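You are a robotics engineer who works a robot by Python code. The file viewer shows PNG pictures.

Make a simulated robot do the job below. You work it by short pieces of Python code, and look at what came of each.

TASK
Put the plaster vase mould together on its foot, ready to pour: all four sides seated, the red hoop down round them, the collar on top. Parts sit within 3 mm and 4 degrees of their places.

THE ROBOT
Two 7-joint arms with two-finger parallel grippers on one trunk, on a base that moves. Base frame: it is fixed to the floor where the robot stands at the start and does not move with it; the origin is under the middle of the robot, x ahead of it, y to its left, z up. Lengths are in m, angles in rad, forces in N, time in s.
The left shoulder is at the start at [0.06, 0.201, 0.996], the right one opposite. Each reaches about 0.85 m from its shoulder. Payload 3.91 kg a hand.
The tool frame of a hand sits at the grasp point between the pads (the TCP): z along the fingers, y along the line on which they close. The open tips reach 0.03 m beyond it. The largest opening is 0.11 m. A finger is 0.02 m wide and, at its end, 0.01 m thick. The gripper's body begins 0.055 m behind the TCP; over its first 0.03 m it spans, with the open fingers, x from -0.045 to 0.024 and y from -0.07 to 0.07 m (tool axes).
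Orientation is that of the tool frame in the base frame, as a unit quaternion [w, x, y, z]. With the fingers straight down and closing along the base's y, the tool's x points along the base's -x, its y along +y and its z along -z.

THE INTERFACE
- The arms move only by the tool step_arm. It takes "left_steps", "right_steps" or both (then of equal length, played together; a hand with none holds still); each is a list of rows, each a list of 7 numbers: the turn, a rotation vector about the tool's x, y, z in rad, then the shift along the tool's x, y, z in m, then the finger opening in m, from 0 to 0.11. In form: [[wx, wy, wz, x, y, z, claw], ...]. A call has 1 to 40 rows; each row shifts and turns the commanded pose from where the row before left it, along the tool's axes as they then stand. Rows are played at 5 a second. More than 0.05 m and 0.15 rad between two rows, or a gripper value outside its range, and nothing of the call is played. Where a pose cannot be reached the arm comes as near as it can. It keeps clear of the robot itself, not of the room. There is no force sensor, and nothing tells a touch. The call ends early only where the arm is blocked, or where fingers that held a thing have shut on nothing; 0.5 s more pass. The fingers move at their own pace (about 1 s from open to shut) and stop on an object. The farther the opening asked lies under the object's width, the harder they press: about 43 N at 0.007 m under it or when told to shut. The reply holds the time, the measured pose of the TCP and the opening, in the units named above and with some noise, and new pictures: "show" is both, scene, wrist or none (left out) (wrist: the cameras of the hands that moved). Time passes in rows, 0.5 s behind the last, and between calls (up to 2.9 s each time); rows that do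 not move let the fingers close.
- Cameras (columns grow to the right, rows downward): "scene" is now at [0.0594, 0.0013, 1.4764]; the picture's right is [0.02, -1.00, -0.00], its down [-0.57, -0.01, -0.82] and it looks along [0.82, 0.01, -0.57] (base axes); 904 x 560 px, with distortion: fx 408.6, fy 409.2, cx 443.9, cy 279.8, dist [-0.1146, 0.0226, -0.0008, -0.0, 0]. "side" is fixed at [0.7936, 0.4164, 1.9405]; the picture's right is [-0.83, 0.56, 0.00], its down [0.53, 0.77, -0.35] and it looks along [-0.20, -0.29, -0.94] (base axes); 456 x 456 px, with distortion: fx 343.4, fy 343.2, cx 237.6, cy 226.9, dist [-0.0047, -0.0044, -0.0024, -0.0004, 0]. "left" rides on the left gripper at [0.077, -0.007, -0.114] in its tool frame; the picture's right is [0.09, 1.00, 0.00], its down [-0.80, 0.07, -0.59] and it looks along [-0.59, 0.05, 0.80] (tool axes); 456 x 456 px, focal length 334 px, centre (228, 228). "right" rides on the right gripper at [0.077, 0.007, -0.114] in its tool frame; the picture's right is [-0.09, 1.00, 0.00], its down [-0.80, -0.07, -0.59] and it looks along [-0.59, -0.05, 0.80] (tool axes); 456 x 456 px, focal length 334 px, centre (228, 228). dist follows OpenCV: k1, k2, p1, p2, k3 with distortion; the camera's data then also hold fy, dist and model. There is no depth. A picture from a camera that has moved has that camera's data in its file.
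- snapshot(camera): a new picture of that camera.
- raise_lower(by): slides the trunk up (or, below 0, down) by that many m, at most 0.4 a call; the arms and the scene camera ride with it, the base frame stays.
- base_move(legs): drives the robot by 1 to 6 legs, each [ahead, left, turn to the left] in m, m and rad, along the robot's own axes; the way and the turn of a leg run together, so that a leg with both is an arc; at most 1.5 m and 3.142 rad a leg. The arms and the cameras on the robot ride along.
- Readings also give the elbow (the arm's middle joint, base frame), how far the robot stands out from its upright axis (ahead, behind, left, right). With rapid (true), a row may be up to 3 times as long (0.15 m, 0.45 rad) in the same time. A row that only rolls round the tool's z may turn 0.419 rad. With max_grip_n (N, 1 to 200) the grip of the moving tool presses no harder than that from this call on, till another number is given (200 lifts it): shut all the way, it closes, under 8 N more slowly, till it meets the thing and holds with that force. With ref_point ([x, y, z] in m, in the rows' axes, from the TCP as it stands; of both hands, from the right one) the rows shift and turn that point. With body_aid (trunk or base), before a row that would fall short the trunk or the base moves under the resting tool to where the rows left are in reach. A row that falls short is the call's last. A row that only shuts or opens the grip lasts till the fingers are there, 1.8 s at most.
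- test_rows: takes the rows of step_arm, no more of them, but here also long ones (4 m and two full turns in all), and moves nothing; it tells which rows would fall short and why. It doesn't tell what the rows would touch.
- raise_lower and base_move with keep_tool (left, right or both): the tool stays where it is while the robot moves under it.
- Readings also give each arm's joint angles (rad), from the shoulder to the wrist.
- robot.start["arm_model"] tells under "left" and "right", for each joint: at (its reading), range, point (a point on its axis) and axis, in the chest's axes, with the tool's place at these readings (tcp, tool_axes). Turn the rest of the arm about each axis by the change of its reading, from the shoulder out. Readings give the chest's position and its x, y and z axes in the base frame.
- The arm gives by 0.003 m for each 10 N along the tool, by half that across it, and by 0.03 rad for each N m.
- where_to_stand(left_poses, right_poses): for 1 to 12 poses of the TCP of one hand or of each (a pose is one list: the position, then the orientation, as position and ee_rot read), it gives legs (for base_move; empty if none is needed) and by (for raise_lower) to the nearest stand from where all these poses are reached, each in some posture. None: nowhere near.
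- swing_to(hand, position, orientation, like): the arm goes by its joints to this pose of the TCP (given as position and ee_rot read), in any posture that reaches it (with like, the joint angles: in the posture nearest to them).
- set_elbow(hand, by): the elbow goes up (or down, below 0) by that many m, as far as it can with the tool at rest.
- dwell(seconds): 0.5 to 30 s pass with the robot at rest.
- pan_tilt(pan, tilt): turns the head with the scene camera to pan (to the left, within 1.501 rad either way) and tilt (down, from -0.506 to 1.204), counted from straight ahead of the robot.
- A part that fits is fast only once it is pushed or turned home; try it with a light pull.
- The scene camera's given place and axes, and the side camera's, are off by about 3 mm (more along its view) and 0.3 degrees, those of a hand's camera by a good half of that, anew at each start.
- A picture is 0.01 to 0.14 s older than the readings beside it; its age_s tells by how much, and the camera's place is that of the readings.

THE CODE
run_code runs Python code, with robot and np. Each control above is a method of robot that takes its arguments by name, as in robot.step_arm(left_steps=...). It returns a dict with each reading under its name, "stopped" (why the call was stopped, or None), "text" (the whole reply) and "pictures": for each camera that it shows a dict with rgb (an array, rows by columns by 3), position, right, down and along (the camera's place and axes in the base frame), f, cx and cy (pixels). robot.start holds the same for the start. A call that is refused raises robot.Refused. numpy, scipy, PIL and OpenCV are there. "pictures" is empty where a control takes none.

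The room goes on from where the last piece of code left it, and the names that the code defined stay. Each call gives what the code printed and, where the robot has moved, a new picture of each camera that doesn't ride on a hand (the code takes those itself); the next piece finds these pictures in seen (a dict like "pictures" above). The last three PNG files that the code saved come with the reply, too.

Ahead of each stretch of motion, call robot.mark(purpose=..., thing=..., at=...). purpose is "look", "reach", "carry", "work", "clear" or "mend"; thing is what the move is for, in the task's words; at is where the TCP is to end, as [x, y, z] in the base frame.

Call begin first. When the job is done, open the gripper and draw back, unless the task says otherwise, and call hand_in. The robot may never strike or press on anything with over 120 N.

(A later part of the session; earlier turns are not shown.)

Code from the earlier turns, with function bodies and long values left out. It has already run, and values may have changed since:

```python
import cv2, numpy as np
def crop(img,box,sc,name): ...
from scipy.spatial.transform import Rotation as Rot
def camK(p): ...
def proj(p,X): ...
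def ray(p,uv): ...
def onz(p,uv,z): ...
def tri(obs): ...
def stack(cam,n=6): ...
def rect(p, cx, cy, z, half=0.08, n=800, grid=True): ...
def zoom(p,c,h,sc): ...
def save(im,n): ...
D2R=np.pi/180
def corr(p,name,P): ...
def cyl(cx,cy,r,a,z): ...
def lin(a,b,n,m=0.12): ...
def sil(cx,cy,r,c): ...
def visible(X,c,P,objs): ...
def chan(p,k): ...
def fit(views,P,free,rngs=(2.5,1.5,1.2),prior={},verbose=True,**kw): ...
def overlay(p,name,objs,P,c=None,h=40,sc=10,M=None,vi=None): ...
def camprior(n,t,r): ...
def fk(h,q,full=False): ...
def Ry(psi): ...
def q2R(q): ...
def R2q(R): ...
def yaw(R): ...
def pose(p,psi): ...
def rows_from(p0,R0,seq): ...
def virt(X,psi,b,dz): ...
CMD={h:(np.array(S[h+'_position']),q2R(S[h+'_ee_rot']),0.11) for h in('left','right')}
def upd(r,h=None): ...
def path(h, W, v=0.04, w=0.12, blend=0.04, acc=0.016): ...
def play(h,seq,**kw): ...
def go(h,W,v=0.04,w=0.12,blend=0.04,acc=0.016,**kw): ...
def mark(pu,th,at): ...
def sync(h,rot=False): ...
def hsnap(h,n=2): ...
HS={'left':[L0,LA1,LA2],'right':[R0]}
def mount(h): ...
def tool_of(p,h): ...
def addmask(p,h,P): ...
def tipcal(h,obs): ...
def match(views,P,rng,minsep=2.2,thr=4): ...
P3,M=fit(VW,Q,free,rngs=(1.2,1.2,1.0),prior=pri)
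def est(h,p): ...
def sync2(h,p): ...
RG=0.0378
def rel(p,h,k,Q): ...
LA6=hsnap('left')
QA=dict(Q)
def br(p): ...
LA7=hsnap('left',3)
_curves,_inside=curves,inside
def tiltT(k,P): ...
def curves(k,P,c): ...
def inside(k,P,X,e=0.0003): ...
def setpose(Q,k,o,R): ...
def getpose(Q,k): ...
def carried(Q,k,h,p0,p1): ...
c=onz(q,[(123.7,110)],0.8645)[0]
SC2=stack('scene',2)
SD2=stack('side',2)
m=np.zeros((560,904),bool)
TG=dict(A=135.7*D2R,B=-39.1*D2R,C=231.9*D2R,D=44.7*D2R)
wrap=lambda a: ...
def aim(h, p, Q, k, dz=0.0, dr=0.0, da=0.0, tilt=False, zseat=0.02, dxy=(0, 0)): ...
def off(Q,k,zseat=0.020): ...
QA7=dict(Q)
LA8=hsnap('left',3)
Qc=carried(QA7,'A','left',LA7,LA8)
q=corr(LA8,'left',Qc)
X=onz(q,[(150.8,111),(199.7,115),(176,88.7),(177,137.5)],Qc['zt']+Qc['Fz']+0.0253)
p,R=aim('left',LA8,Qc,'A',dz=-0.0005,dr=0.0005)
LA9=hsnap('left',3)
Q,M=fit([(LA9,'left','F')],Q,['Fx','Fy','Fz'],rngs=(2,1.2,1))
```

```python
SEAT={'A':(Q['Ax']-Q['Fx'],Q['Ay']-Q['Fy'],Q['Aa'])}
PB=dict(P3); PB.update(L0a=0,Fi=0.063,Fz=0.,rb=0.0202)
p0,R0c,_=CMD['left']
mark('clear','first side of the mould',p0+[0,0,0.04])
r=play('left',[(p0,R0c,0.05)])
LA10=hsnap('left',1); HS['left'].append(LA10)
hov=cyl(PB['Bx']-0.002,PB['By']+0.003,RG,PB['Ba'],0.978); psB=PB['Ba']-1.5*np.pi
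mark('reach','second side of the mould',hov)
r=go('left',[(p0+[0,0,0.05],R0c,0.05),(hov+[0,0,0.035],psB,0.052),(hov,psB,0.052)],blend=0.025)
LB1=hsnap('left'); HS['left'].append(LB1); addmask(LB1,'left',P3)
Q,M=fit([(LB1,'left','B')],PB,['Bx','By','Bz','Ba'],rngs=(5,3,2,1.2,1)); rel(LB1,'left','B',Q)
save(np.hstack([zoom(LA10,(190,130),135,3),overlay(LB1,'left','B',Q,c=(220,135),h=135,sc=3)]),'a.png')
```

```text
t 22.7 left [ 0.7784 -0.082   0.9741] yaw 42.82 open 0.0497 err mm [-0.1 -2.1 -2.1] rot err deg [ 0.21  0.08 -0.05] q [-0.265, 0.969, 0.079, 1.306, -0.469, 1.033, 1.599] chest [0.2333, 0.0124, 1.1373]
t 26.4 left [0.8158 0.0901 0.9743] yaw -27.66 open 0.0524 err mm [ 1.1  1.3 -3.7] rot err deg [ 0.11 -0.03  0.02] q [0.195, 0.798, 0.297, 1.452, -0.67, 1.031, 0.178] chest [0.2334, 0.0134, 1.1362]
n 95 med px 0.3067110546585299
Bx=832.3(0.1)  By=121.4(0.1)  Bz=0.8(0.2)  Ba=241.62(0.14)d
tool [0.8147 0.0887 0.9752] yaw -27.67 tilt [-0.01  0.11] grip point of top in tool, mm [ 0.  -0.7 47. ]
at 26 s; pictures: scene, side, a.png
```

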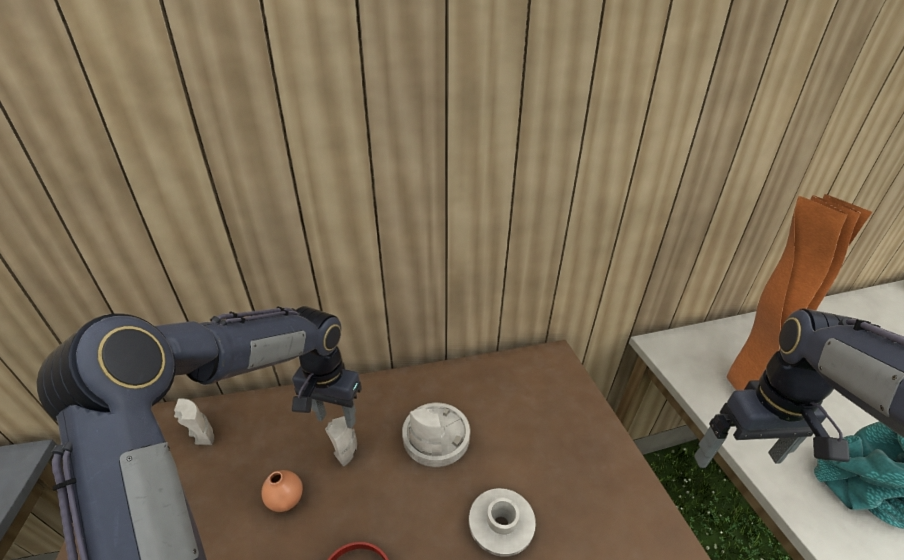

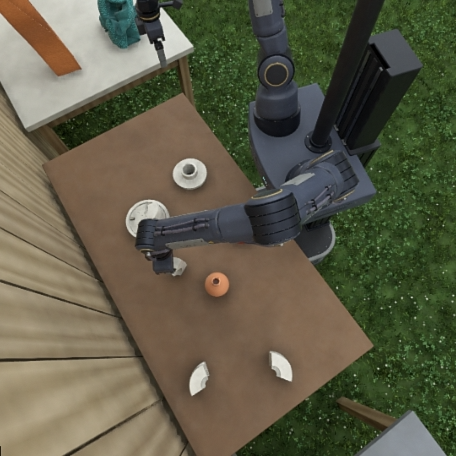

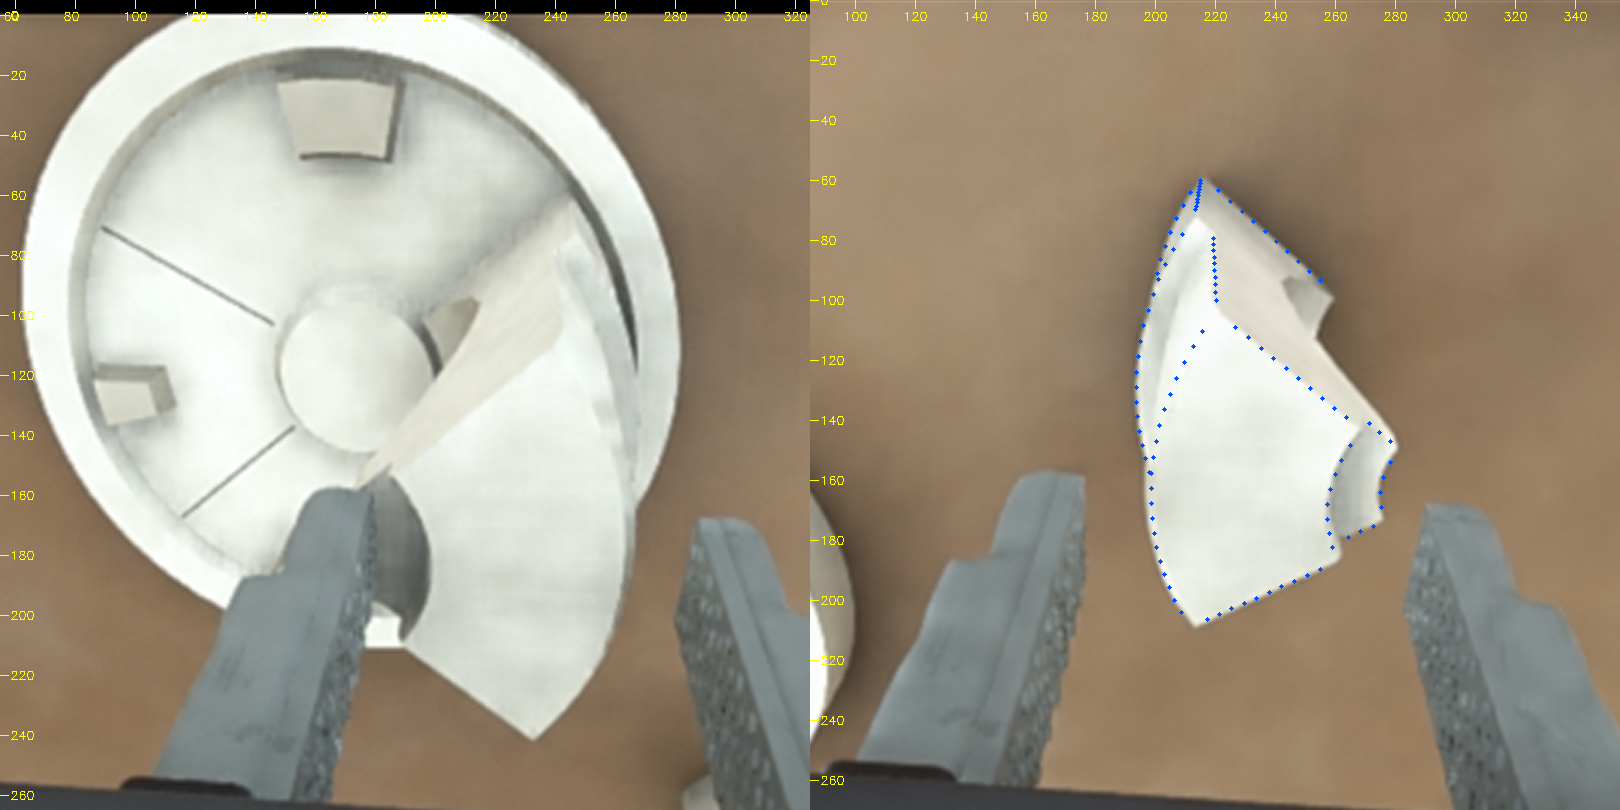

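```python
Q,M=fit([(LB1,'left','B')],Q,['Bx','By','Bz','Ba','Bw'],rngs=(1.2,1)); rel(LB1,'left','B',Q)
def gaim(h,p,Q,k,zrel=0.0269):
    t,R=tool_of(p,h); top=cyl(Q[k+'x'],Q[k+'y'],RG+0.0005,Q[k+'a'],Q['zt']+Q[k+'z']+Q['H']+zrel)
    d=wrap(2*(Q[k+'a']-np.pi/2-yaw(R)))/2
    return CMD[h][0]+top-t,Rot.from_euler('z',d).as_matrix()@CMD[h][1]
gp,gR=gaim('left',LB1,Q,'B'); print(gp-CMD['left'][0])
mark('reach','second side of the mould',gp)
r=go('left',[(gp,gR,0.043)],acc=0.008)
LB2=hsnap('left'); HS['left'].append(LB2); addmask(LB2,'left',P3)
Q,M=fit([(LB2,'left','B')],Q,['Bx','By','Bz','Ba'],rngs=(2.5,1.2,1)); rel(LB2,'left','B',Q)
save(overlay(LB2,'left','B',Q,c=(230,150),h=110,sc=4),'a.png')
```

```text
n 94 med px 0.12732271728918954
Bx=832.7(0.1)  By=121.0(0.1)  Bz=-0.7(0.3)  Ba=241.97(0.13)d  Bw=67.81(0.18)d
tool [0.8147 0.0887 0.9752] yaw -27.67 tilt [-0.01  0.11] grip point of top in tool, mm [-0.7 -0.8 48.5]
[ 1.09421196e-05 -1.42699009e-03 -2.15652981e-02]
t 27.5 left [0.816  0.0867 0.9548] yaw -28.13 open 0.0436 err mm [ 1.3 -0.7 -1.6] rot err deg [ 0.31  0.28 -0.09] q [0.197, 0.838, 0.281, 1.45, -0.686, 0.995, 0.182] chest [0.2334, 0.0134, 1.1363]
n 86 med px 0.11740979478509125
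Bx=833.4(0.1)  By=120.2(0.1)  Bz=0.4(0.2)  Ba=242.13(0.10)d
tool [0.8162 0.0861 0.9554] yaw -28.08 tilt [-0.21  0.2 ] grip point of top in tool, mm [ 0.7  0.4 27.5]
at 28 s; pictures: scene, side, a.png
```

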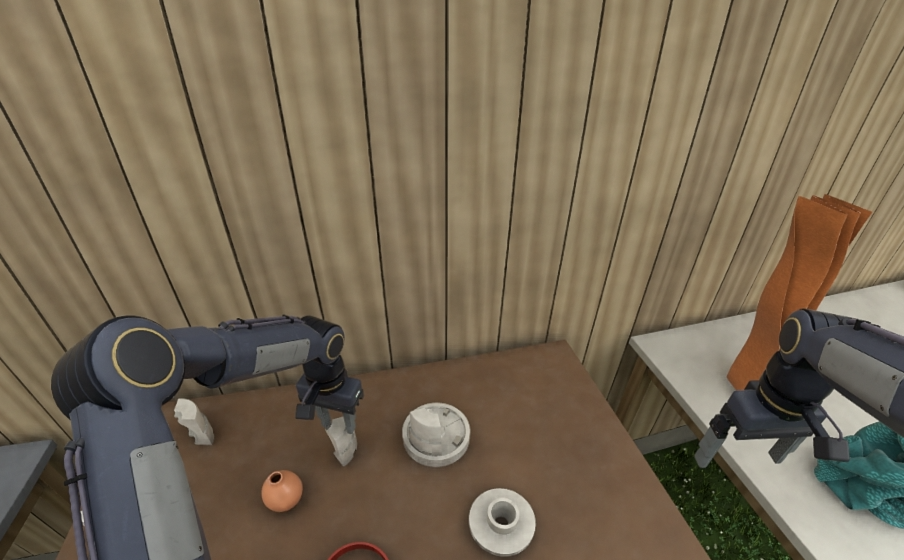

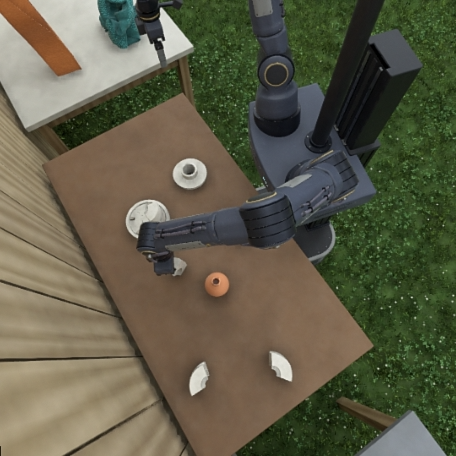

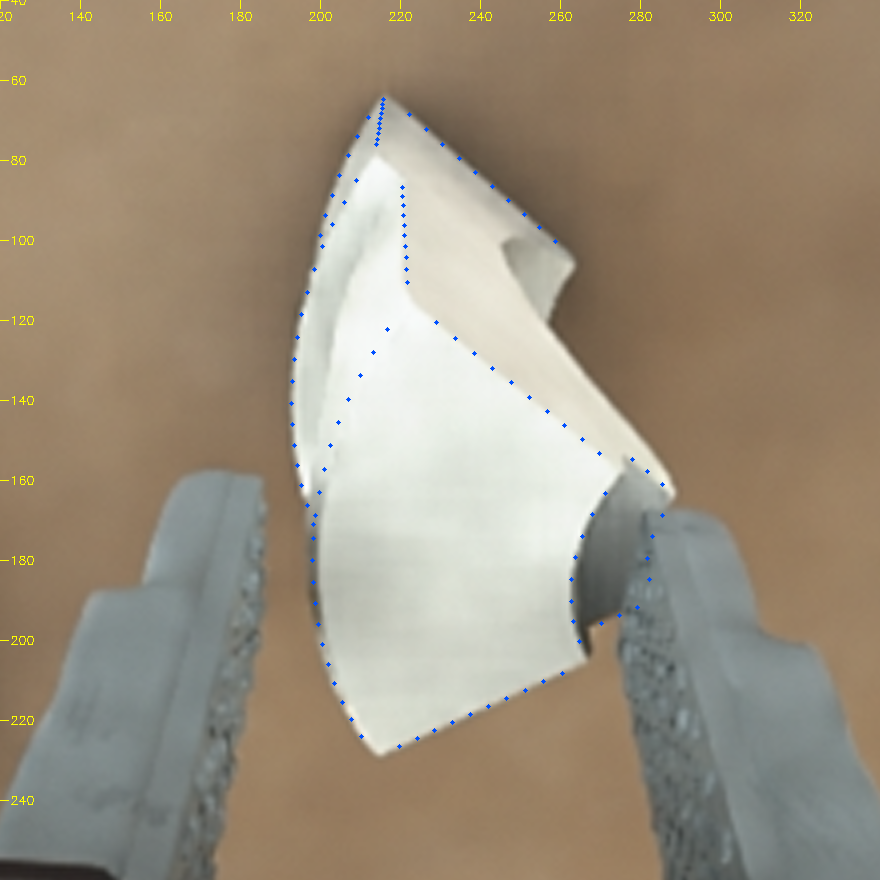

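```python
gp,gR=gaim('left',LB2,Q,'B',0.0267)
mark('reach','second side of the mould',gp)
r=play('left',[(gp,gR,0.040),(gp,gR,0.0)],max_grip_n=30)
LB3=hsnap('left'); HS['left'].append(LB3); addmask(LB3,'left',P3)
QB,M=fit([(LB3,'left','B')],Q,['Bx','By','Bz','Ba'],rngs=(2.5,1.2,1)); rel(LB3,'left','B',QB)
_,M=fit([(LB3,'left','B')],QB,['Bx','By','Bz','Ba','B3','B4'],rngs=(1.2,1),prior={'B3':(0,.05),'B4':(0,.05)})
save(overlay(LB3,'left','B',QB,c=(230,150),h=110,sc=4),'a.png')
def seat_all(Q,ks,F=None):
    Q=dict(Q)
    if F is not None: Q['Fx'],Q['Fy'],Q['Fz']=F
    for k in ks: Q[k+'x'],Q[k+'y'],Q[k+'z'],Q[k+'a'],Q[k+'3'],Q[k+'4']=Q['Fx']+SEAT[k][0],Q['Fy']+SEAT[k][1],Q['Fz']+0.02,SEAT[k][2],0.,0.
    return Q
SEAT['A']=(0.0008,-0.0009,TG['A'])
QB=seat_all(QB,'A',(0.8056,-0.1065,0.002))
from scipy.spatial import cKDTree
def cloud(Q,k): return np.vstack(list(curves(k,Q,np.array([0,0,2.])).values()))
def clear(h,pic,Q,k,seq,others):
    t,R=tool_of(pic,h); X=(cloud(Q,k)-t)@CMD[h][1]; o=t-CMD[h][0]; T=cKDTree(np.vstack([cloud(Q,j) for j in others]))
    return [int(T.query(X@Ri.T+pi+o)[0].min()*1e3) for pi,Ri,g in seq]
p,R=aim('left',LB3,QB,'B',dz=0.022,dr=0.014)
p0,R0c,_=CMD['left']
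seq=path('left',[(p0+[0,0,0.055],R0c,0.),(np.array([0.877,-0.05,p[2]+0.015]),20*D2R,0.),(p,R,0.)],blend=0.04,acc=0.01)
print(p,clear('left',LB3,QB,'B',seq,'AF')); print(robot.test_rows(left_steps=rows_from(*CMD['left'][:2],seq))['text'])
```

```text
t 28.4 left [0.8149 0.0862 0.9533] yaw -27.66 open 0.0346 err mm [ 0.9 -1.5 -2.3] rot err deg [ 0.17 -0.28  0.18] q [0.195, 0.833, 0.276, 1.464, -0.689, 0.981, 0.195] chest [0.2335, 0.0134, 1.1362]
n 71 med px 0.1762555832195251
Bx=833.9(0.1)  By=120.1(0.1)  Bz=-0.7(0.2)  Ba=240.14(0.14)d
tool [0.8138 0.0873 0.9537] yaw -27.62 tilt [0.26 0.23] grip point of top in tool, mm [-1.1  0.4 26.9]
n 66 med px 0.10253740335530066
Bx=833.8(0.1)  By=120.4(0.1)  Bz=-0.0(0.3)  Ba=240.28(0.13)d  B3=0.24(0.06)d  B4=-0.22(0.11)d
[ 0.84570001 -0.14005613  1.00035468] [94, 94, 94, 85, 70, 55, 42, 32, 30, 30, 29, 26, 22, 20, 18, 17, 16]
every row is in reach
at 28 s; pictures: scene, side, a.png
```

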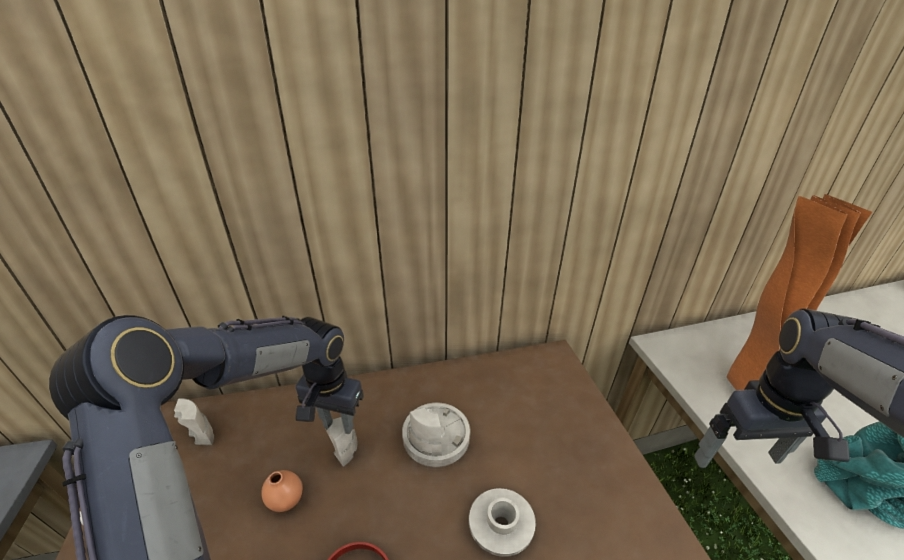

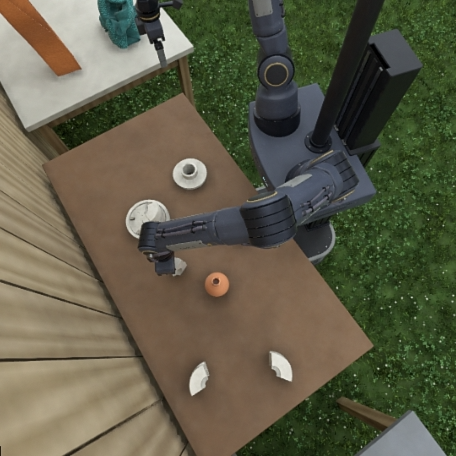

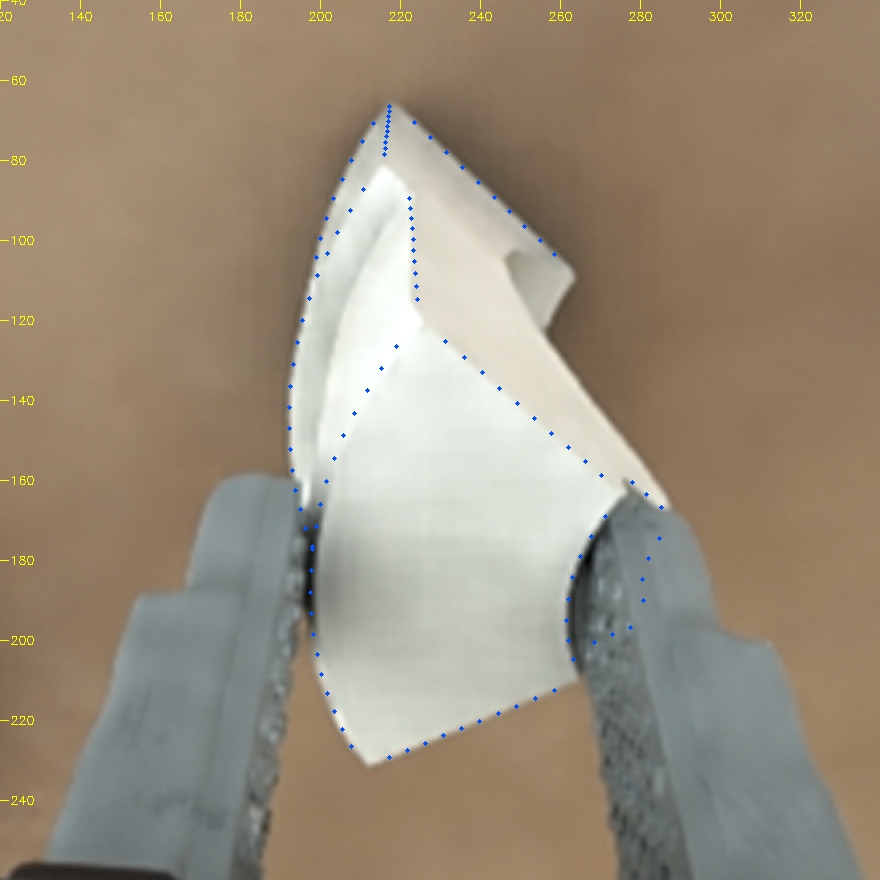

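```python
p,R=aim('left',LB3,QB,'B',dz=0.017,dr=0.006)
mark('carry','second side of the mould',p)
r=go('left',[(p0+[0,0,0.055],R0c,0.),(np.array([0.877,-0.05,p[2]+0.02]),20*D2R,0.),(p,R,0.)],blend=0.04,acc=0.01)
LB4=hsnap('left',3); HS['left'].append(LB4); addmask(LB4,'left',P3); LB4['occ']='ABF'
Q=carried(QB,'B','left',LB3,LB4)
Q,M=fit([(LB4,'left','F')],Q,['Fx','Fy','Fz'],rngs=(2.5,1.2,1)); off(Q,'B')
Q=seat_all(Q,'A')
Q2,M=fit([(LB4,'left','ABF')],Q,['Ax','Ay','Aa','Bx','By','Bz','Ba'],rngs=(1.5,1,1)); off(Q2,'A'); off(Q2,'B')
save(overlay(LB4,'left','ABF',Q,c=(260,130),h=135,sc=4),'a.png')
```

```text
t 32.7 left [ 0.8391 -0.1352  0.9927] yaw 52.72 open 0.0345 err mm [-0.4 -0.2 -2.7] rot err deg [ 0.26 -0.26 -0.2 ] q [-0.316, 1.194, 0.065, 0.806, -0.412, 1.285, 1.669] chest [0.2326, 0.0124, 1.1359]
n 52 med px 0.11144812844043366
Fx=804.9(0.1)  Fy=-105.7(0.1)  Fz=0.9(0.3)
B radial 7.1 tang 0.5 dz 17.4 mm, yaw -0.31 tilt -0.1 -0.34
n 201 med px 0.14358585375529861
Ax=804.6(0.1)  Ay=-105.2(0.1)  Aa=136.13(0.15)d  Bx=810.6(0.1)  By=-109.6(0.1)  Bz=37.6(0.2)  Ba=-39.03(0.11)d
A radial 0.6 tang -0.2 dz 0.0 mm, yaw 0.43 tilt 0.0 0.0
B radial 6.9 tang 0.6 dz 16.7 mm, yaw 0.07 tilt -0.1 -0.34
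at 33 s; pictures: scene, side, a.png
```

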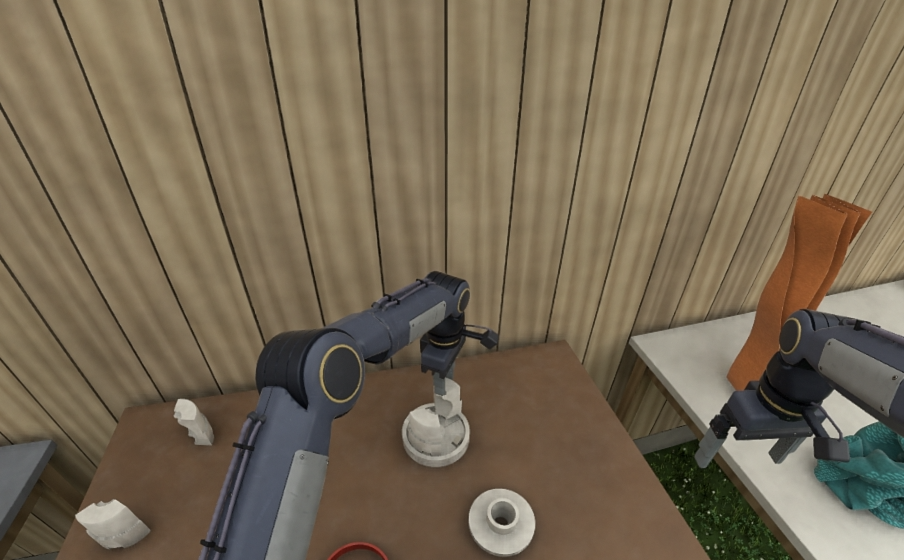

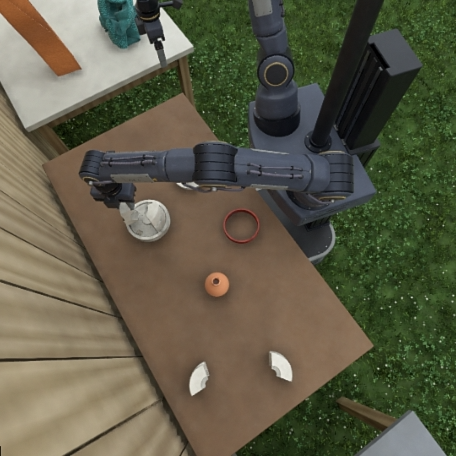

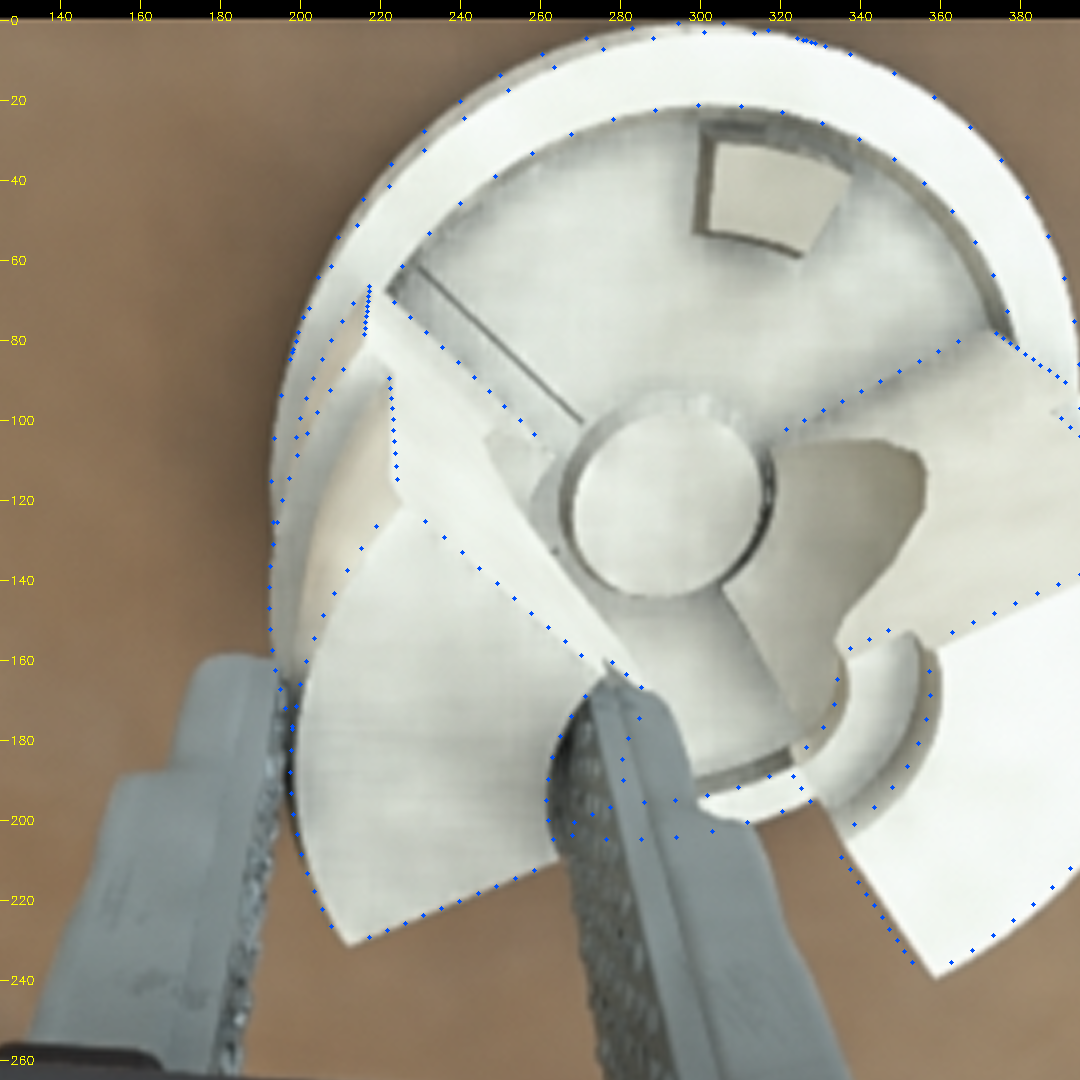

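```python
QB4=dict(Q); QB4['Ba']+=0.15*D2R
p,R=aim('left',LB4,QB4,'B',dz=0.008,dr=0.0005)
mark('carry','second side of the mould',p)
r=go('left',[(p,R,0.)],acc=0.004)
LB5=hsnap('left',3); HS['left'].append(LB5); addmask(LB5,'left',P3); LB5['occ']='ABF'
Q=carried(QB4,'B','left',LB4,LB5)
Q,M=fit([(LB5,'left','F')],Q,['Fx','Fy','Fz'],rngs=(2.5,1.2,1)); off(Q,'B')
Q=seat_all(Q,'A')
Q2,M=fit([(LB5,'left','ABF')],Q,['Ax','Ay','Aa','Bx','By','Bz','Ba'],rngs=(1.5,1,1)); off(Q2,'A'); off(Q2,'B')
save(overlay(LB5,'left','ABF',Q,c=(290,130),h=135,sc=4),'a.png')
```

```text
t 34.0 left [ 0.8316 -0.1305  0.9853] yaw 52.62 open 0.0345 err mm [-2.5  0.7 -0.7] rot err deg [ 0.26 -0.26 -0.47] q [-0.298, 1.176, 0.093, 0.869, -0.443, 1.246, 1.693] chest [0.2326, 0.0125, 1.1355]
n 55 med px 0.1182235260746703
Fx=806.0(0.0)  Fy=-106.4(0.0)  Fz=2.0(0.2)
B radial -0.4 tang -0.1 dz 8.0 mm, yaw -0.23 tilt -0.14 -0.43
n 193 med px 0.12499999997906433
Ax=806.2(0.1)  Ay=-106.1(0.1)  Aa=135.99(0.18)d  Bx=805.3(0.1)  By=-106.3(0.1)  Bz=29.7(0.2)  Ba=-38.97(0.11)d
A radial 0.1 tang -0.4 dz 0.0 mm, yaw 0.29 tilt 0.0 0.0
B radial -0.6 tang -0.4 dz 7.7 mm, yaw 0.13 tilt -0.14 -0.43
at 34 s; pictures: scene, side, a.png
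```

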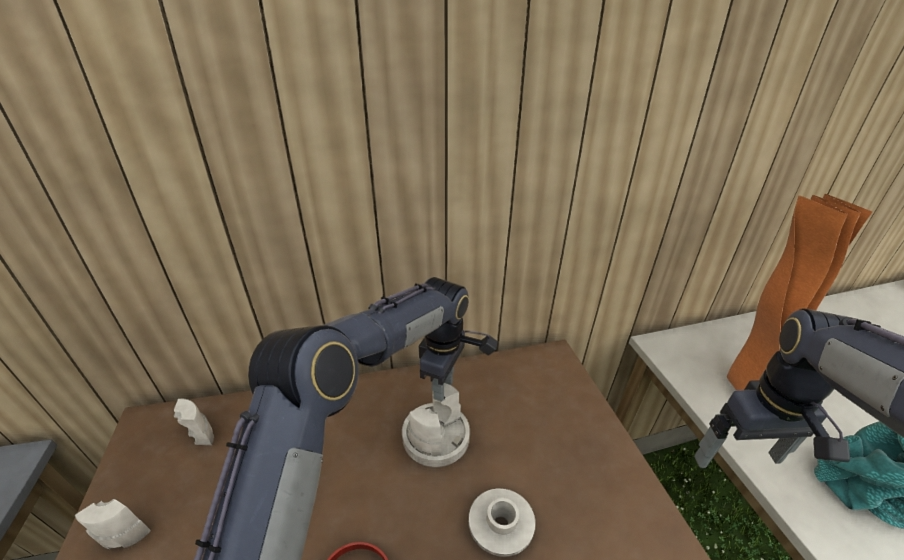

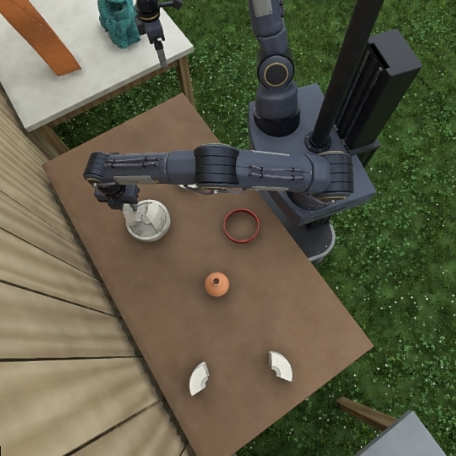

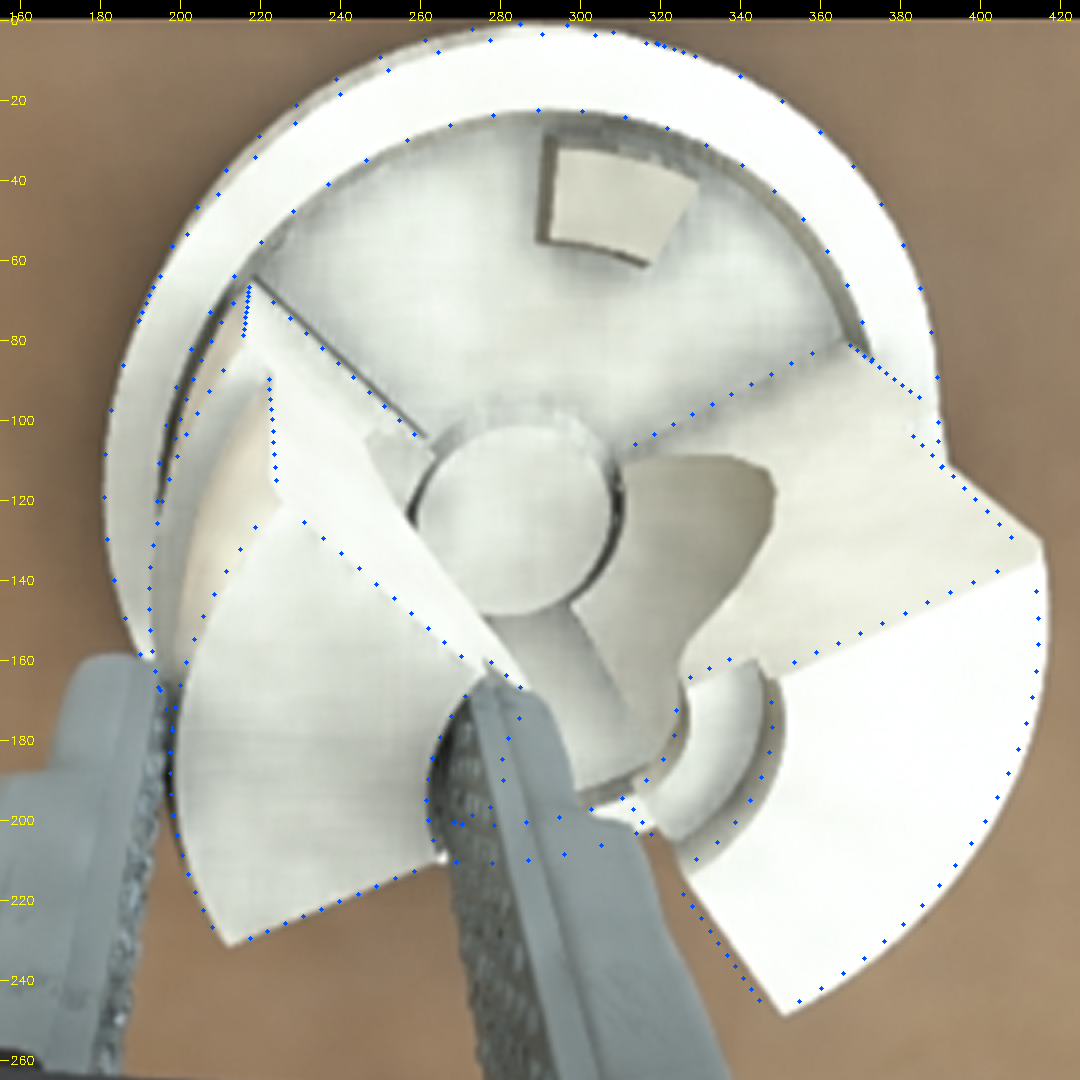

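```python
QB5=dict(Q)
p,R=aim('left',LB5,QB5,'B',dz=-0.0002,dr=0.0007)
mark('carry','second side of the mould',p)
r=go('left',[(p,R,0.)],acc=0.003,v=0.005)
LB6=hsnap('left',3); HS['left'].append(LB6); addmask(LB6,'left',P3); LB6['occ']='ABF'
Q=carried(QB5,'B','left',LB5,LB6)
Q,M=fit([(LB6,'left','F')],Q,['Fx','Fy','Fz'],rngs=(2.5,1.2,1)); off(Q,'B')
Q=seat_all(Q,'A')
Q2,M=fit([(LB6,'left','ABF')],Q,['Ax','Ay','Aa','Bx','By','Bz','Ba'],rngs=(1.5,1,1)); off(Q2,'A'); off(Q2,'B')
save(overlay(LB6,'left','ABF',Q2,c=(290,130),h=135,sc=3),'a.png')
```

```text
t 35.0 left [ 0.8335 -0.1312  0.9771] yaw 53.13 open 0.0345 err mm [-1.6  0.5 -0.7] rot err deg [ 0.36 -0.2  -0.19] q [-0.295, 1.192, 0.087, 0.866, -0.443, 1.236, 1.698] chest [0.2325, 0.0125, 1.1355]
n 58 med px 0.11729075883861767
Fx=805.8(0.0)  Fy=-106.0(0.0)  Fz=2.7(0.2)
B radial -0.2 tang 0.8 dz -0.1 mm, yaw 0.29 tilt -0.04 -0.29
n 193 med px 0.1249999999819548
Ax=806.0(0.1)  Ay=-105.8(0.1)  Aa=135.84(0.16)d  Bx=806.0(0.1)  By=-105.1(0.1)  Bz=21.9(0.2)  Ba=-38.57(0.11)d
A radial -0.0 tang -0.3 dz -0.0 mm, yaw 0.14 tilt 0.0 0.0
B radial -0.4 tang 0.8 dz -0.8 mm, yaw 0.53 tilt -0.04 -0.29
at 35 s; pictures: scene, side, a.png
```

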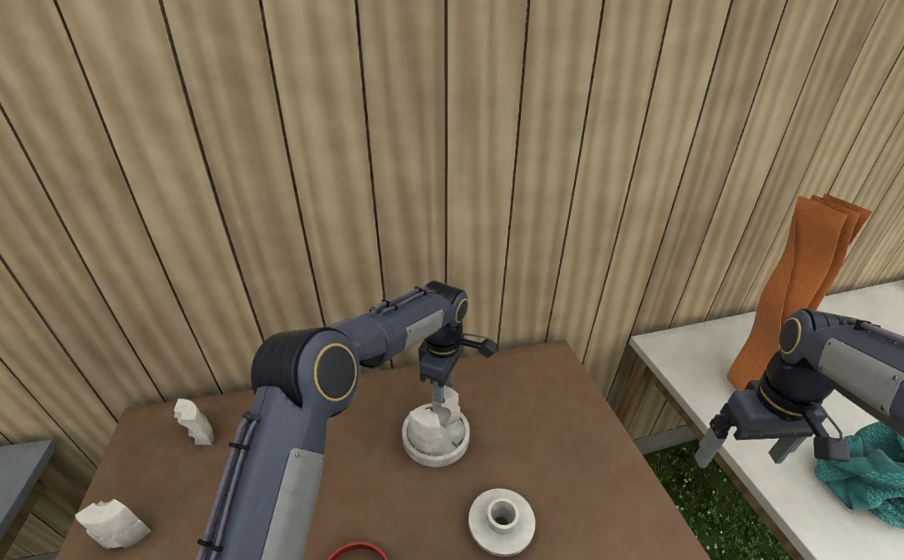

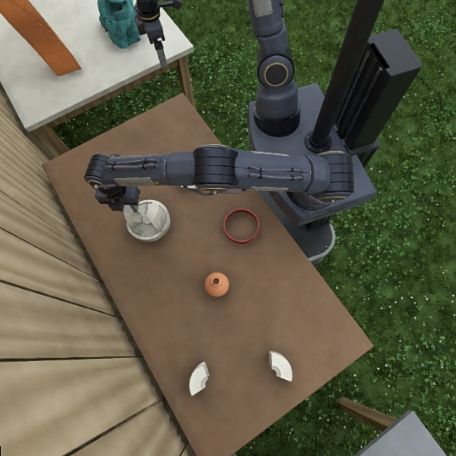

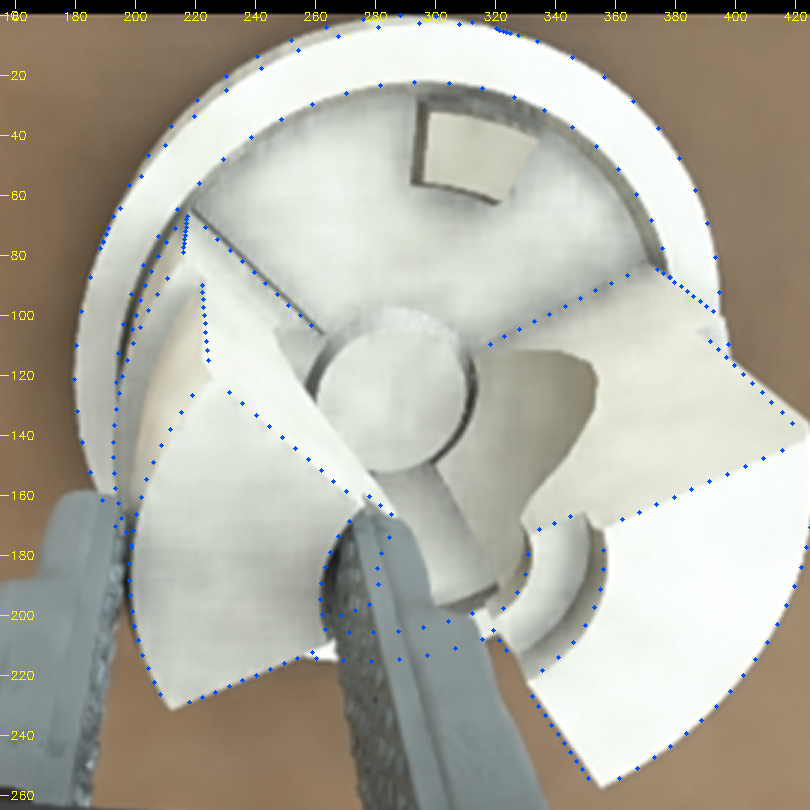

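```python
QB6=dict(Q2)
p0,R0c=aim('left',LB6,Q2,'B',dz=-0.0006,dr=0.0003)
hov=cyl(PB['Dx']-0.002,PB['Dy']+0.001,RG,PB['Da'],0.981); psD=PB['Da']-0.5*np.pi
old=CMD['left']; CMD['left']=(p0,R0c,0.046)
W=[(p0+[0,0,0.05],R0c,0.046),(np.array([0.86,0.14,1.03]),-45*D2R,0.052),(hov+[0,0,0.035],psD,0.052),(hov,psD,0.052)]
seq=path('left',W,blend=0.025,w=0.145); CMD['left']=old
tr=robot.test_rows(left_steps=rows_from(*old[:2],seq)); print(len(seq),tr['text'])
if 'every row' in tr['text']:
    mark('clear','second side of the mould',p0+[0,0,0.04])
    r=play('left',[(p0,R0c,0.0),(p0,R0c,0.046)])
    LB7=hsnap('left',2); HS['left'].append(LB7); addmask(LB7,'left',P3); LB7['occ']='ABF'
    Q,M=fit([(LB7,'left','ABF')],Q2,['Fx','Fy','Fz','Ax','Ay','Az','Aa','Bx','By','Bz','Ba'],rngs=(2,1,1)); off(Q,'A'); off(Q,'B'); QB7=dict(Q)
    mark('reach','third side of the mould',hov)
    r=play('left',seq)
    LD1=hsnap('left'); HS['left'].append(LD1); addmask(LD1,'left',P3)
    Q,M=fit([(LD1,'left','D')],dict(PB,Dw=100*D2R),['Dx','Dy','Dz','Da'],rngs=(6,4,2,1.2,1)); rel(LD1,'left','D',Q)
    save(np.hstack([zoom(LB7,(290,135),135,3),overlay(LD1,'left','D',Q,c=(220,135),h=135,sc=3)]),'a.png')
```

```text
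28 every row is in reach
t 35.8 left [ 0.8342 -0.1324  0.9766] yaw 52.72 open 0.0464 err mm [-0.7  0.7 -1.4] rot err deg [ 0.15 -0.05 -0.06] q [-0.293, 1.196, 0.091, 0.857, -0.44, 1.243, 1.688] chest [0.2325, 0.0124, 1.1355]
n 203 med px 0.1292126311708937
Fx=806.1(0.0)  Fy=-106.5(0.0)  Fz=2.0(0.2)  Ax=805.6(0.1)  Ay=-104.2(0.3)  Az=19.7(0.3)  Aa=136.51(0.18)d  Bx=806.6(0.1)  By=-105.7(0.1)  Bz=21.1(0.2)  Ba=-38.95(0.10)d
A radial 2.0 tang -1.3 dz -2.3 mm, yaw 0.81 tilt 0.0 0.0
B radial -0.1 tang 0.9 dz -0.9 mm, yaw 0.15 tilt -0.04 -0.29
t 42.4 left [0.9258 0.4043 0.9797] yaw -142.55 open 0.0524 err mm [ 0.2 -0.1 -1.3] rot err deg [-0.29 -0.22  0.14] q [0.721, 1.058, 0.602, 0.59, -0.836, 1.44, -2.609] chest [0.2327, 0.014, 1.1368]
n 94 med px 0.24607333400747422
Dx=899.0(0.1)  Dy=432.9(0.1)  Dz=-1.1(0.2)  Da=-53.23(0.08)d
tool [0.926  0.4034 0.9803] yaw -142.53 tilt [ 0.11 -0.29] grip point of top in tool, mm [-3.9 -2.3 53.9]
at 42 s; pictures: scene, side, a.png
```

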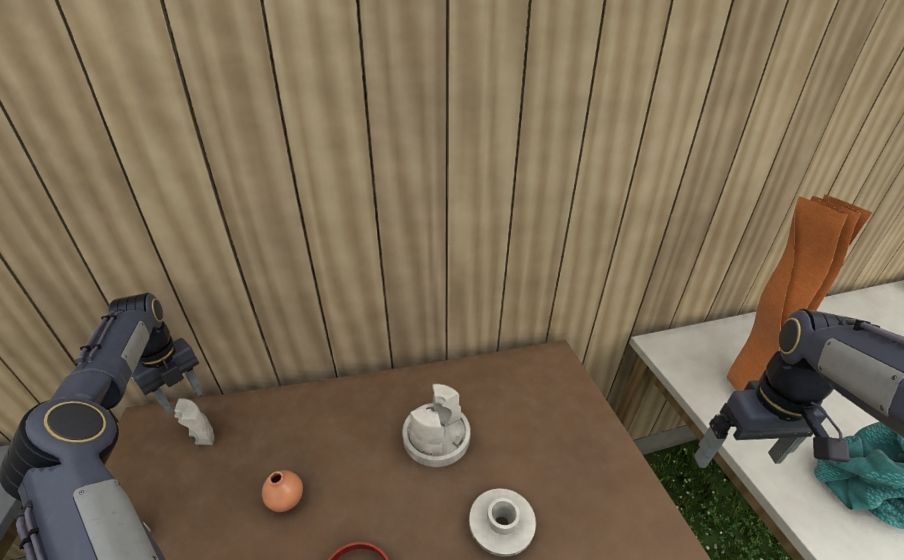

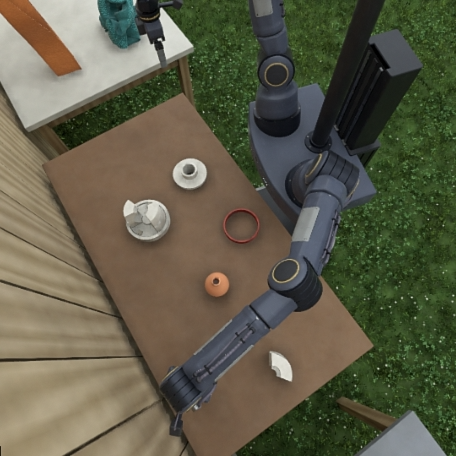

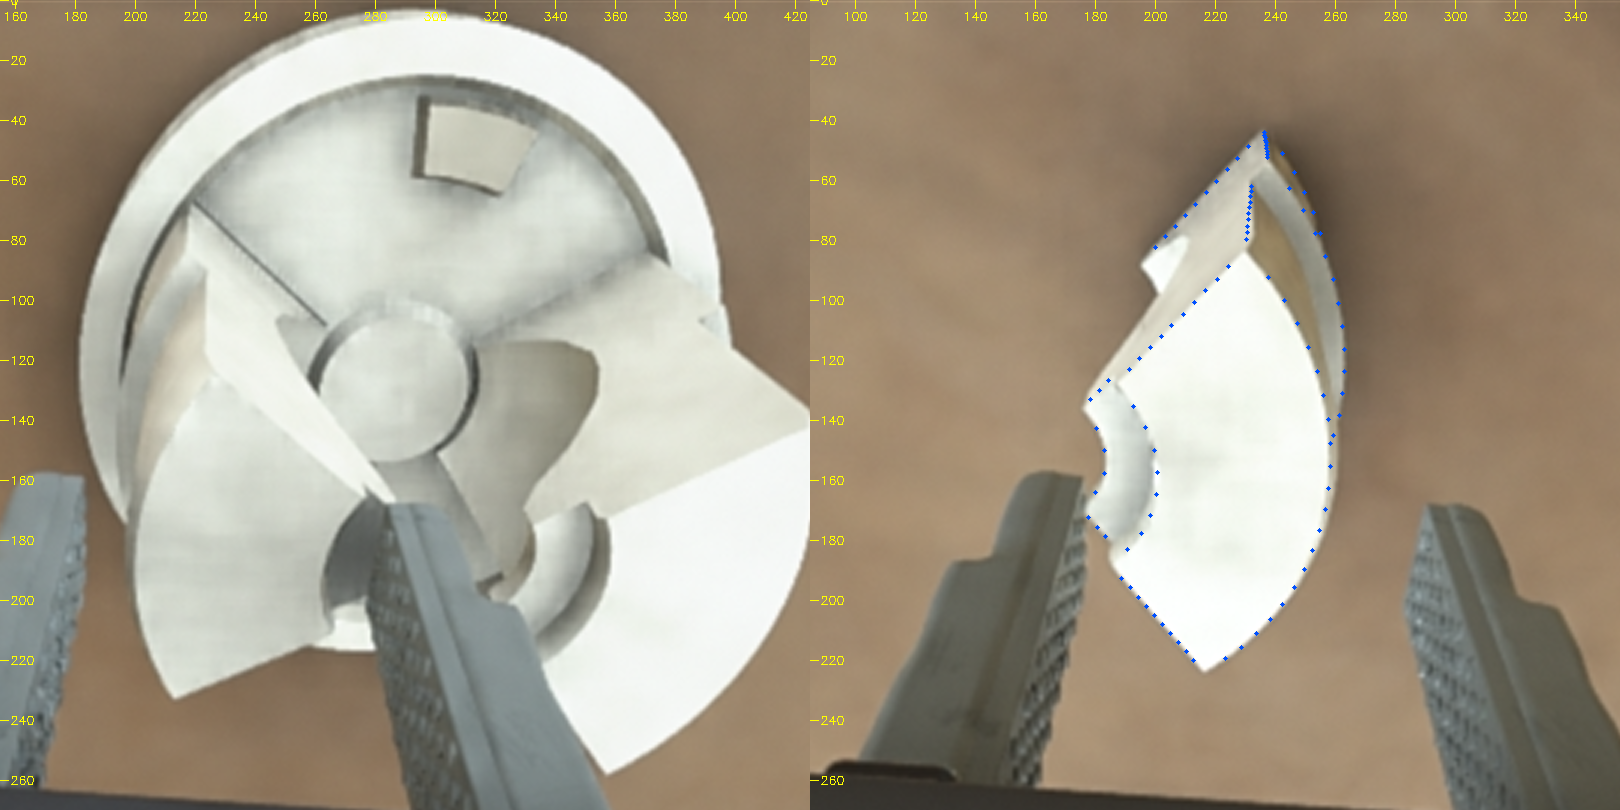

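```python
Q,M=fit([(LD1,'left','D')],Q,['Dx','Dy','Dz','Da','Dw'],rngs=(1.2,1)); rel(LD1,'left','D',Q)
gp,gR=gaim('left',LD1,Q,'D',0.0272); print(gp-CMD['left'][0])
mark('reach','third side of the mould',gp)
r=go('left',[(gp+[0,0,0.012],gR,0.046),(gp,gR,0.043)],acc=0.007)
LD2=hsnap('left'); HS['left'].append(LD2); addmask(LD2,'left',P3)
Q,M=fit([(LD2,'left','D')],Q,['Dx','Dy','Dz','Da'],rngs=(2.5,1.2,1)); rel(LD2,'left','D',Q)
save(overlay(LD2,'left','D',Q,c=(230,150),h=120,sc=3.5),'a.png')
```

```text
n 94 med px 0.2345276766787279
Dx=899.0(0.1)  Dy=432.9(0.1)  Dz=-1.2(0.3)  Da=-53.24(0.09)d  Dw=100.02(0.27)d
tool [0.926  0.4034 0.9803] yaw -142.53 tilt [ 0.11 -0.29] grip point of top in tool, mm [-3.9 -2.3 54. ]
[-0.00409402 -0.00120304 -0.02676088]
t 43.5 left [0.9227 0.4034 0.953 ] yaw -143.53 open 0.0435 err mm [ 1.2  0.2 -1.2] rot err deg [-0.25  0.04 -0.13] q [0.742, 1.079, 0.593, 0.637, -0.84, 1.381, -2.609] chest [0.2328, 0.014, 1.1368]
n 88 med px 0.2484083067726674
Dx=898.5(0.1)  Dy=432.5(0.1)  Dz=-1.5(0.1)  Da=-53.37(0.07)d
tool [0.9222 0.402  0.953 ] yaw -143.56 tilt [ 0.02 -0.3 ] grip point of top in tool, mm [-0.8 -0.9 27. ]
at 44 s; pictures: scene, side, a.png
```

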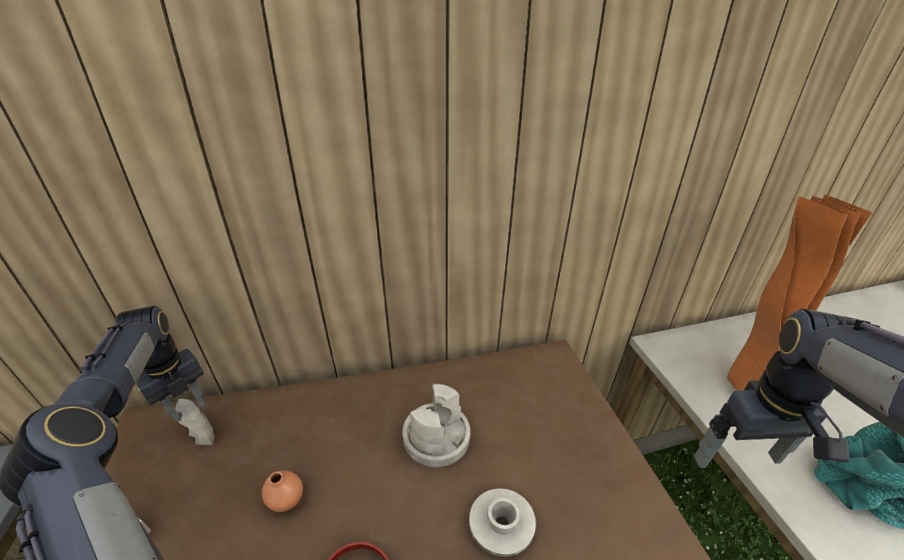

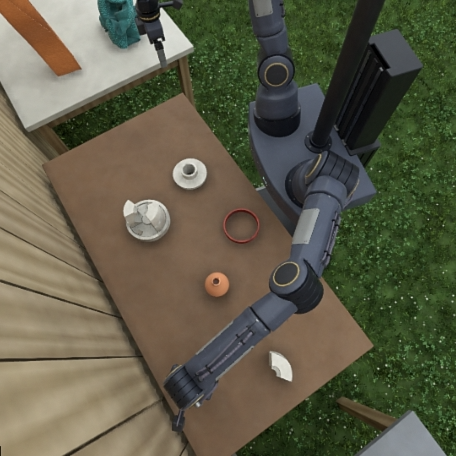

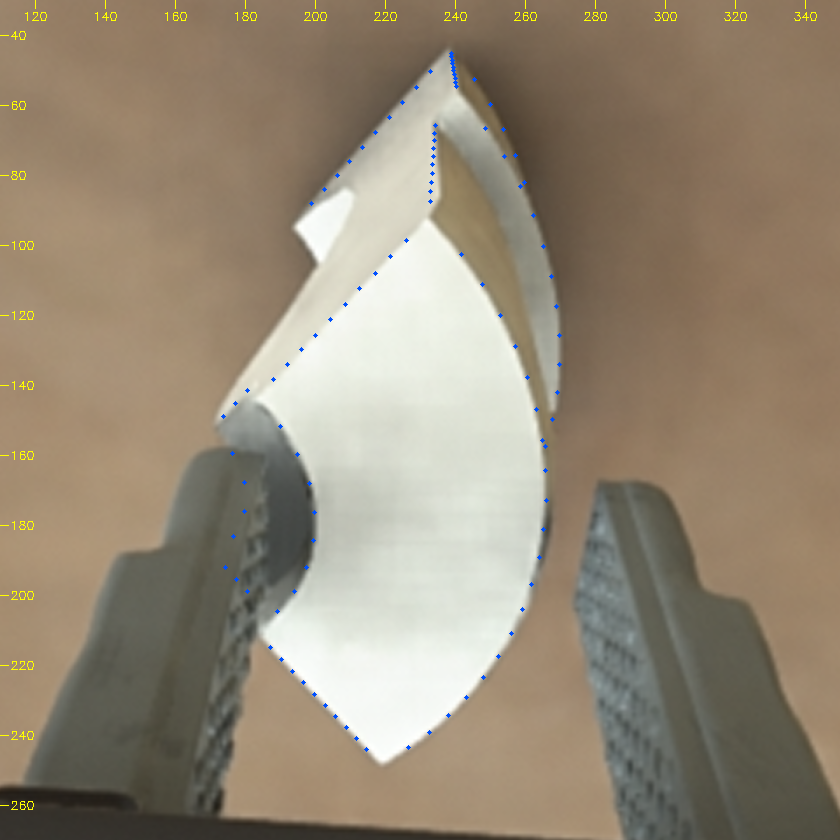

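```python
gp,gR=gaim('left',LD2,Q,'D',0.0267)
mark('reach','third side of the mould',gp)
r=play('left',[(gp,gR,0.040),(gp,gR,0.0)],max_grip_n=30)
LD3=hsnap('left',3); HS['left'].append(LD3); addmask(LD3,'left',P3)
QD2=dict(Q)
QD,M=fit([(LD3,'left','D')],Q,['Dx','Dy','Dz','Da'],rngs=(3,2,1.2,1)); rel(LD3,'left','D',QD)
_,M=fit([(LD3,'left','D')],QD,['Dx','Dy','Dz','Da','D3','D4'],rngs=(1.2,1),prior={'D3':(0,.05),'D4':(0,.05)})
save(overlay(LD3,'left','D',QD,c=(230,150),h=120,sc=4),'a.png')
```

```text
t 44.2 left [0.9209 0.403  0.953 ] yaw -143.17 open 0.0342 err mm [ 0.3  0.  -1. ] rot err deg [-0.18  0.18  0.04] q [0.744, 1.075, 0.592, 0.644, -0.838, 1.381, -2.599] chest [0.2328, 0.0141, 1.1368]
n 79 med px 0.1609923955503493
Dx=896.5(0.1)  Dy=430.8(0.1)  Dz=-1.4(0.2)  Da=-49.76(0.07)d
tool [0.9217 0.4025 0.9529] yaw -143.19 tilt [-0.1  -0.28] grip point of top in tool, mm [-0.8 -0.1 26.8]
n 78 med px 0.12471531046373163
Dx=896.8(0.1)  Dy=430.9(0.1)  Dz=-1.6(0.2)  Da=-49.58(0.07)d  D3=0.19(0.05)d  D4=-0.48(0.08)d
at 44 s; pictures: scene, side, a.png
```

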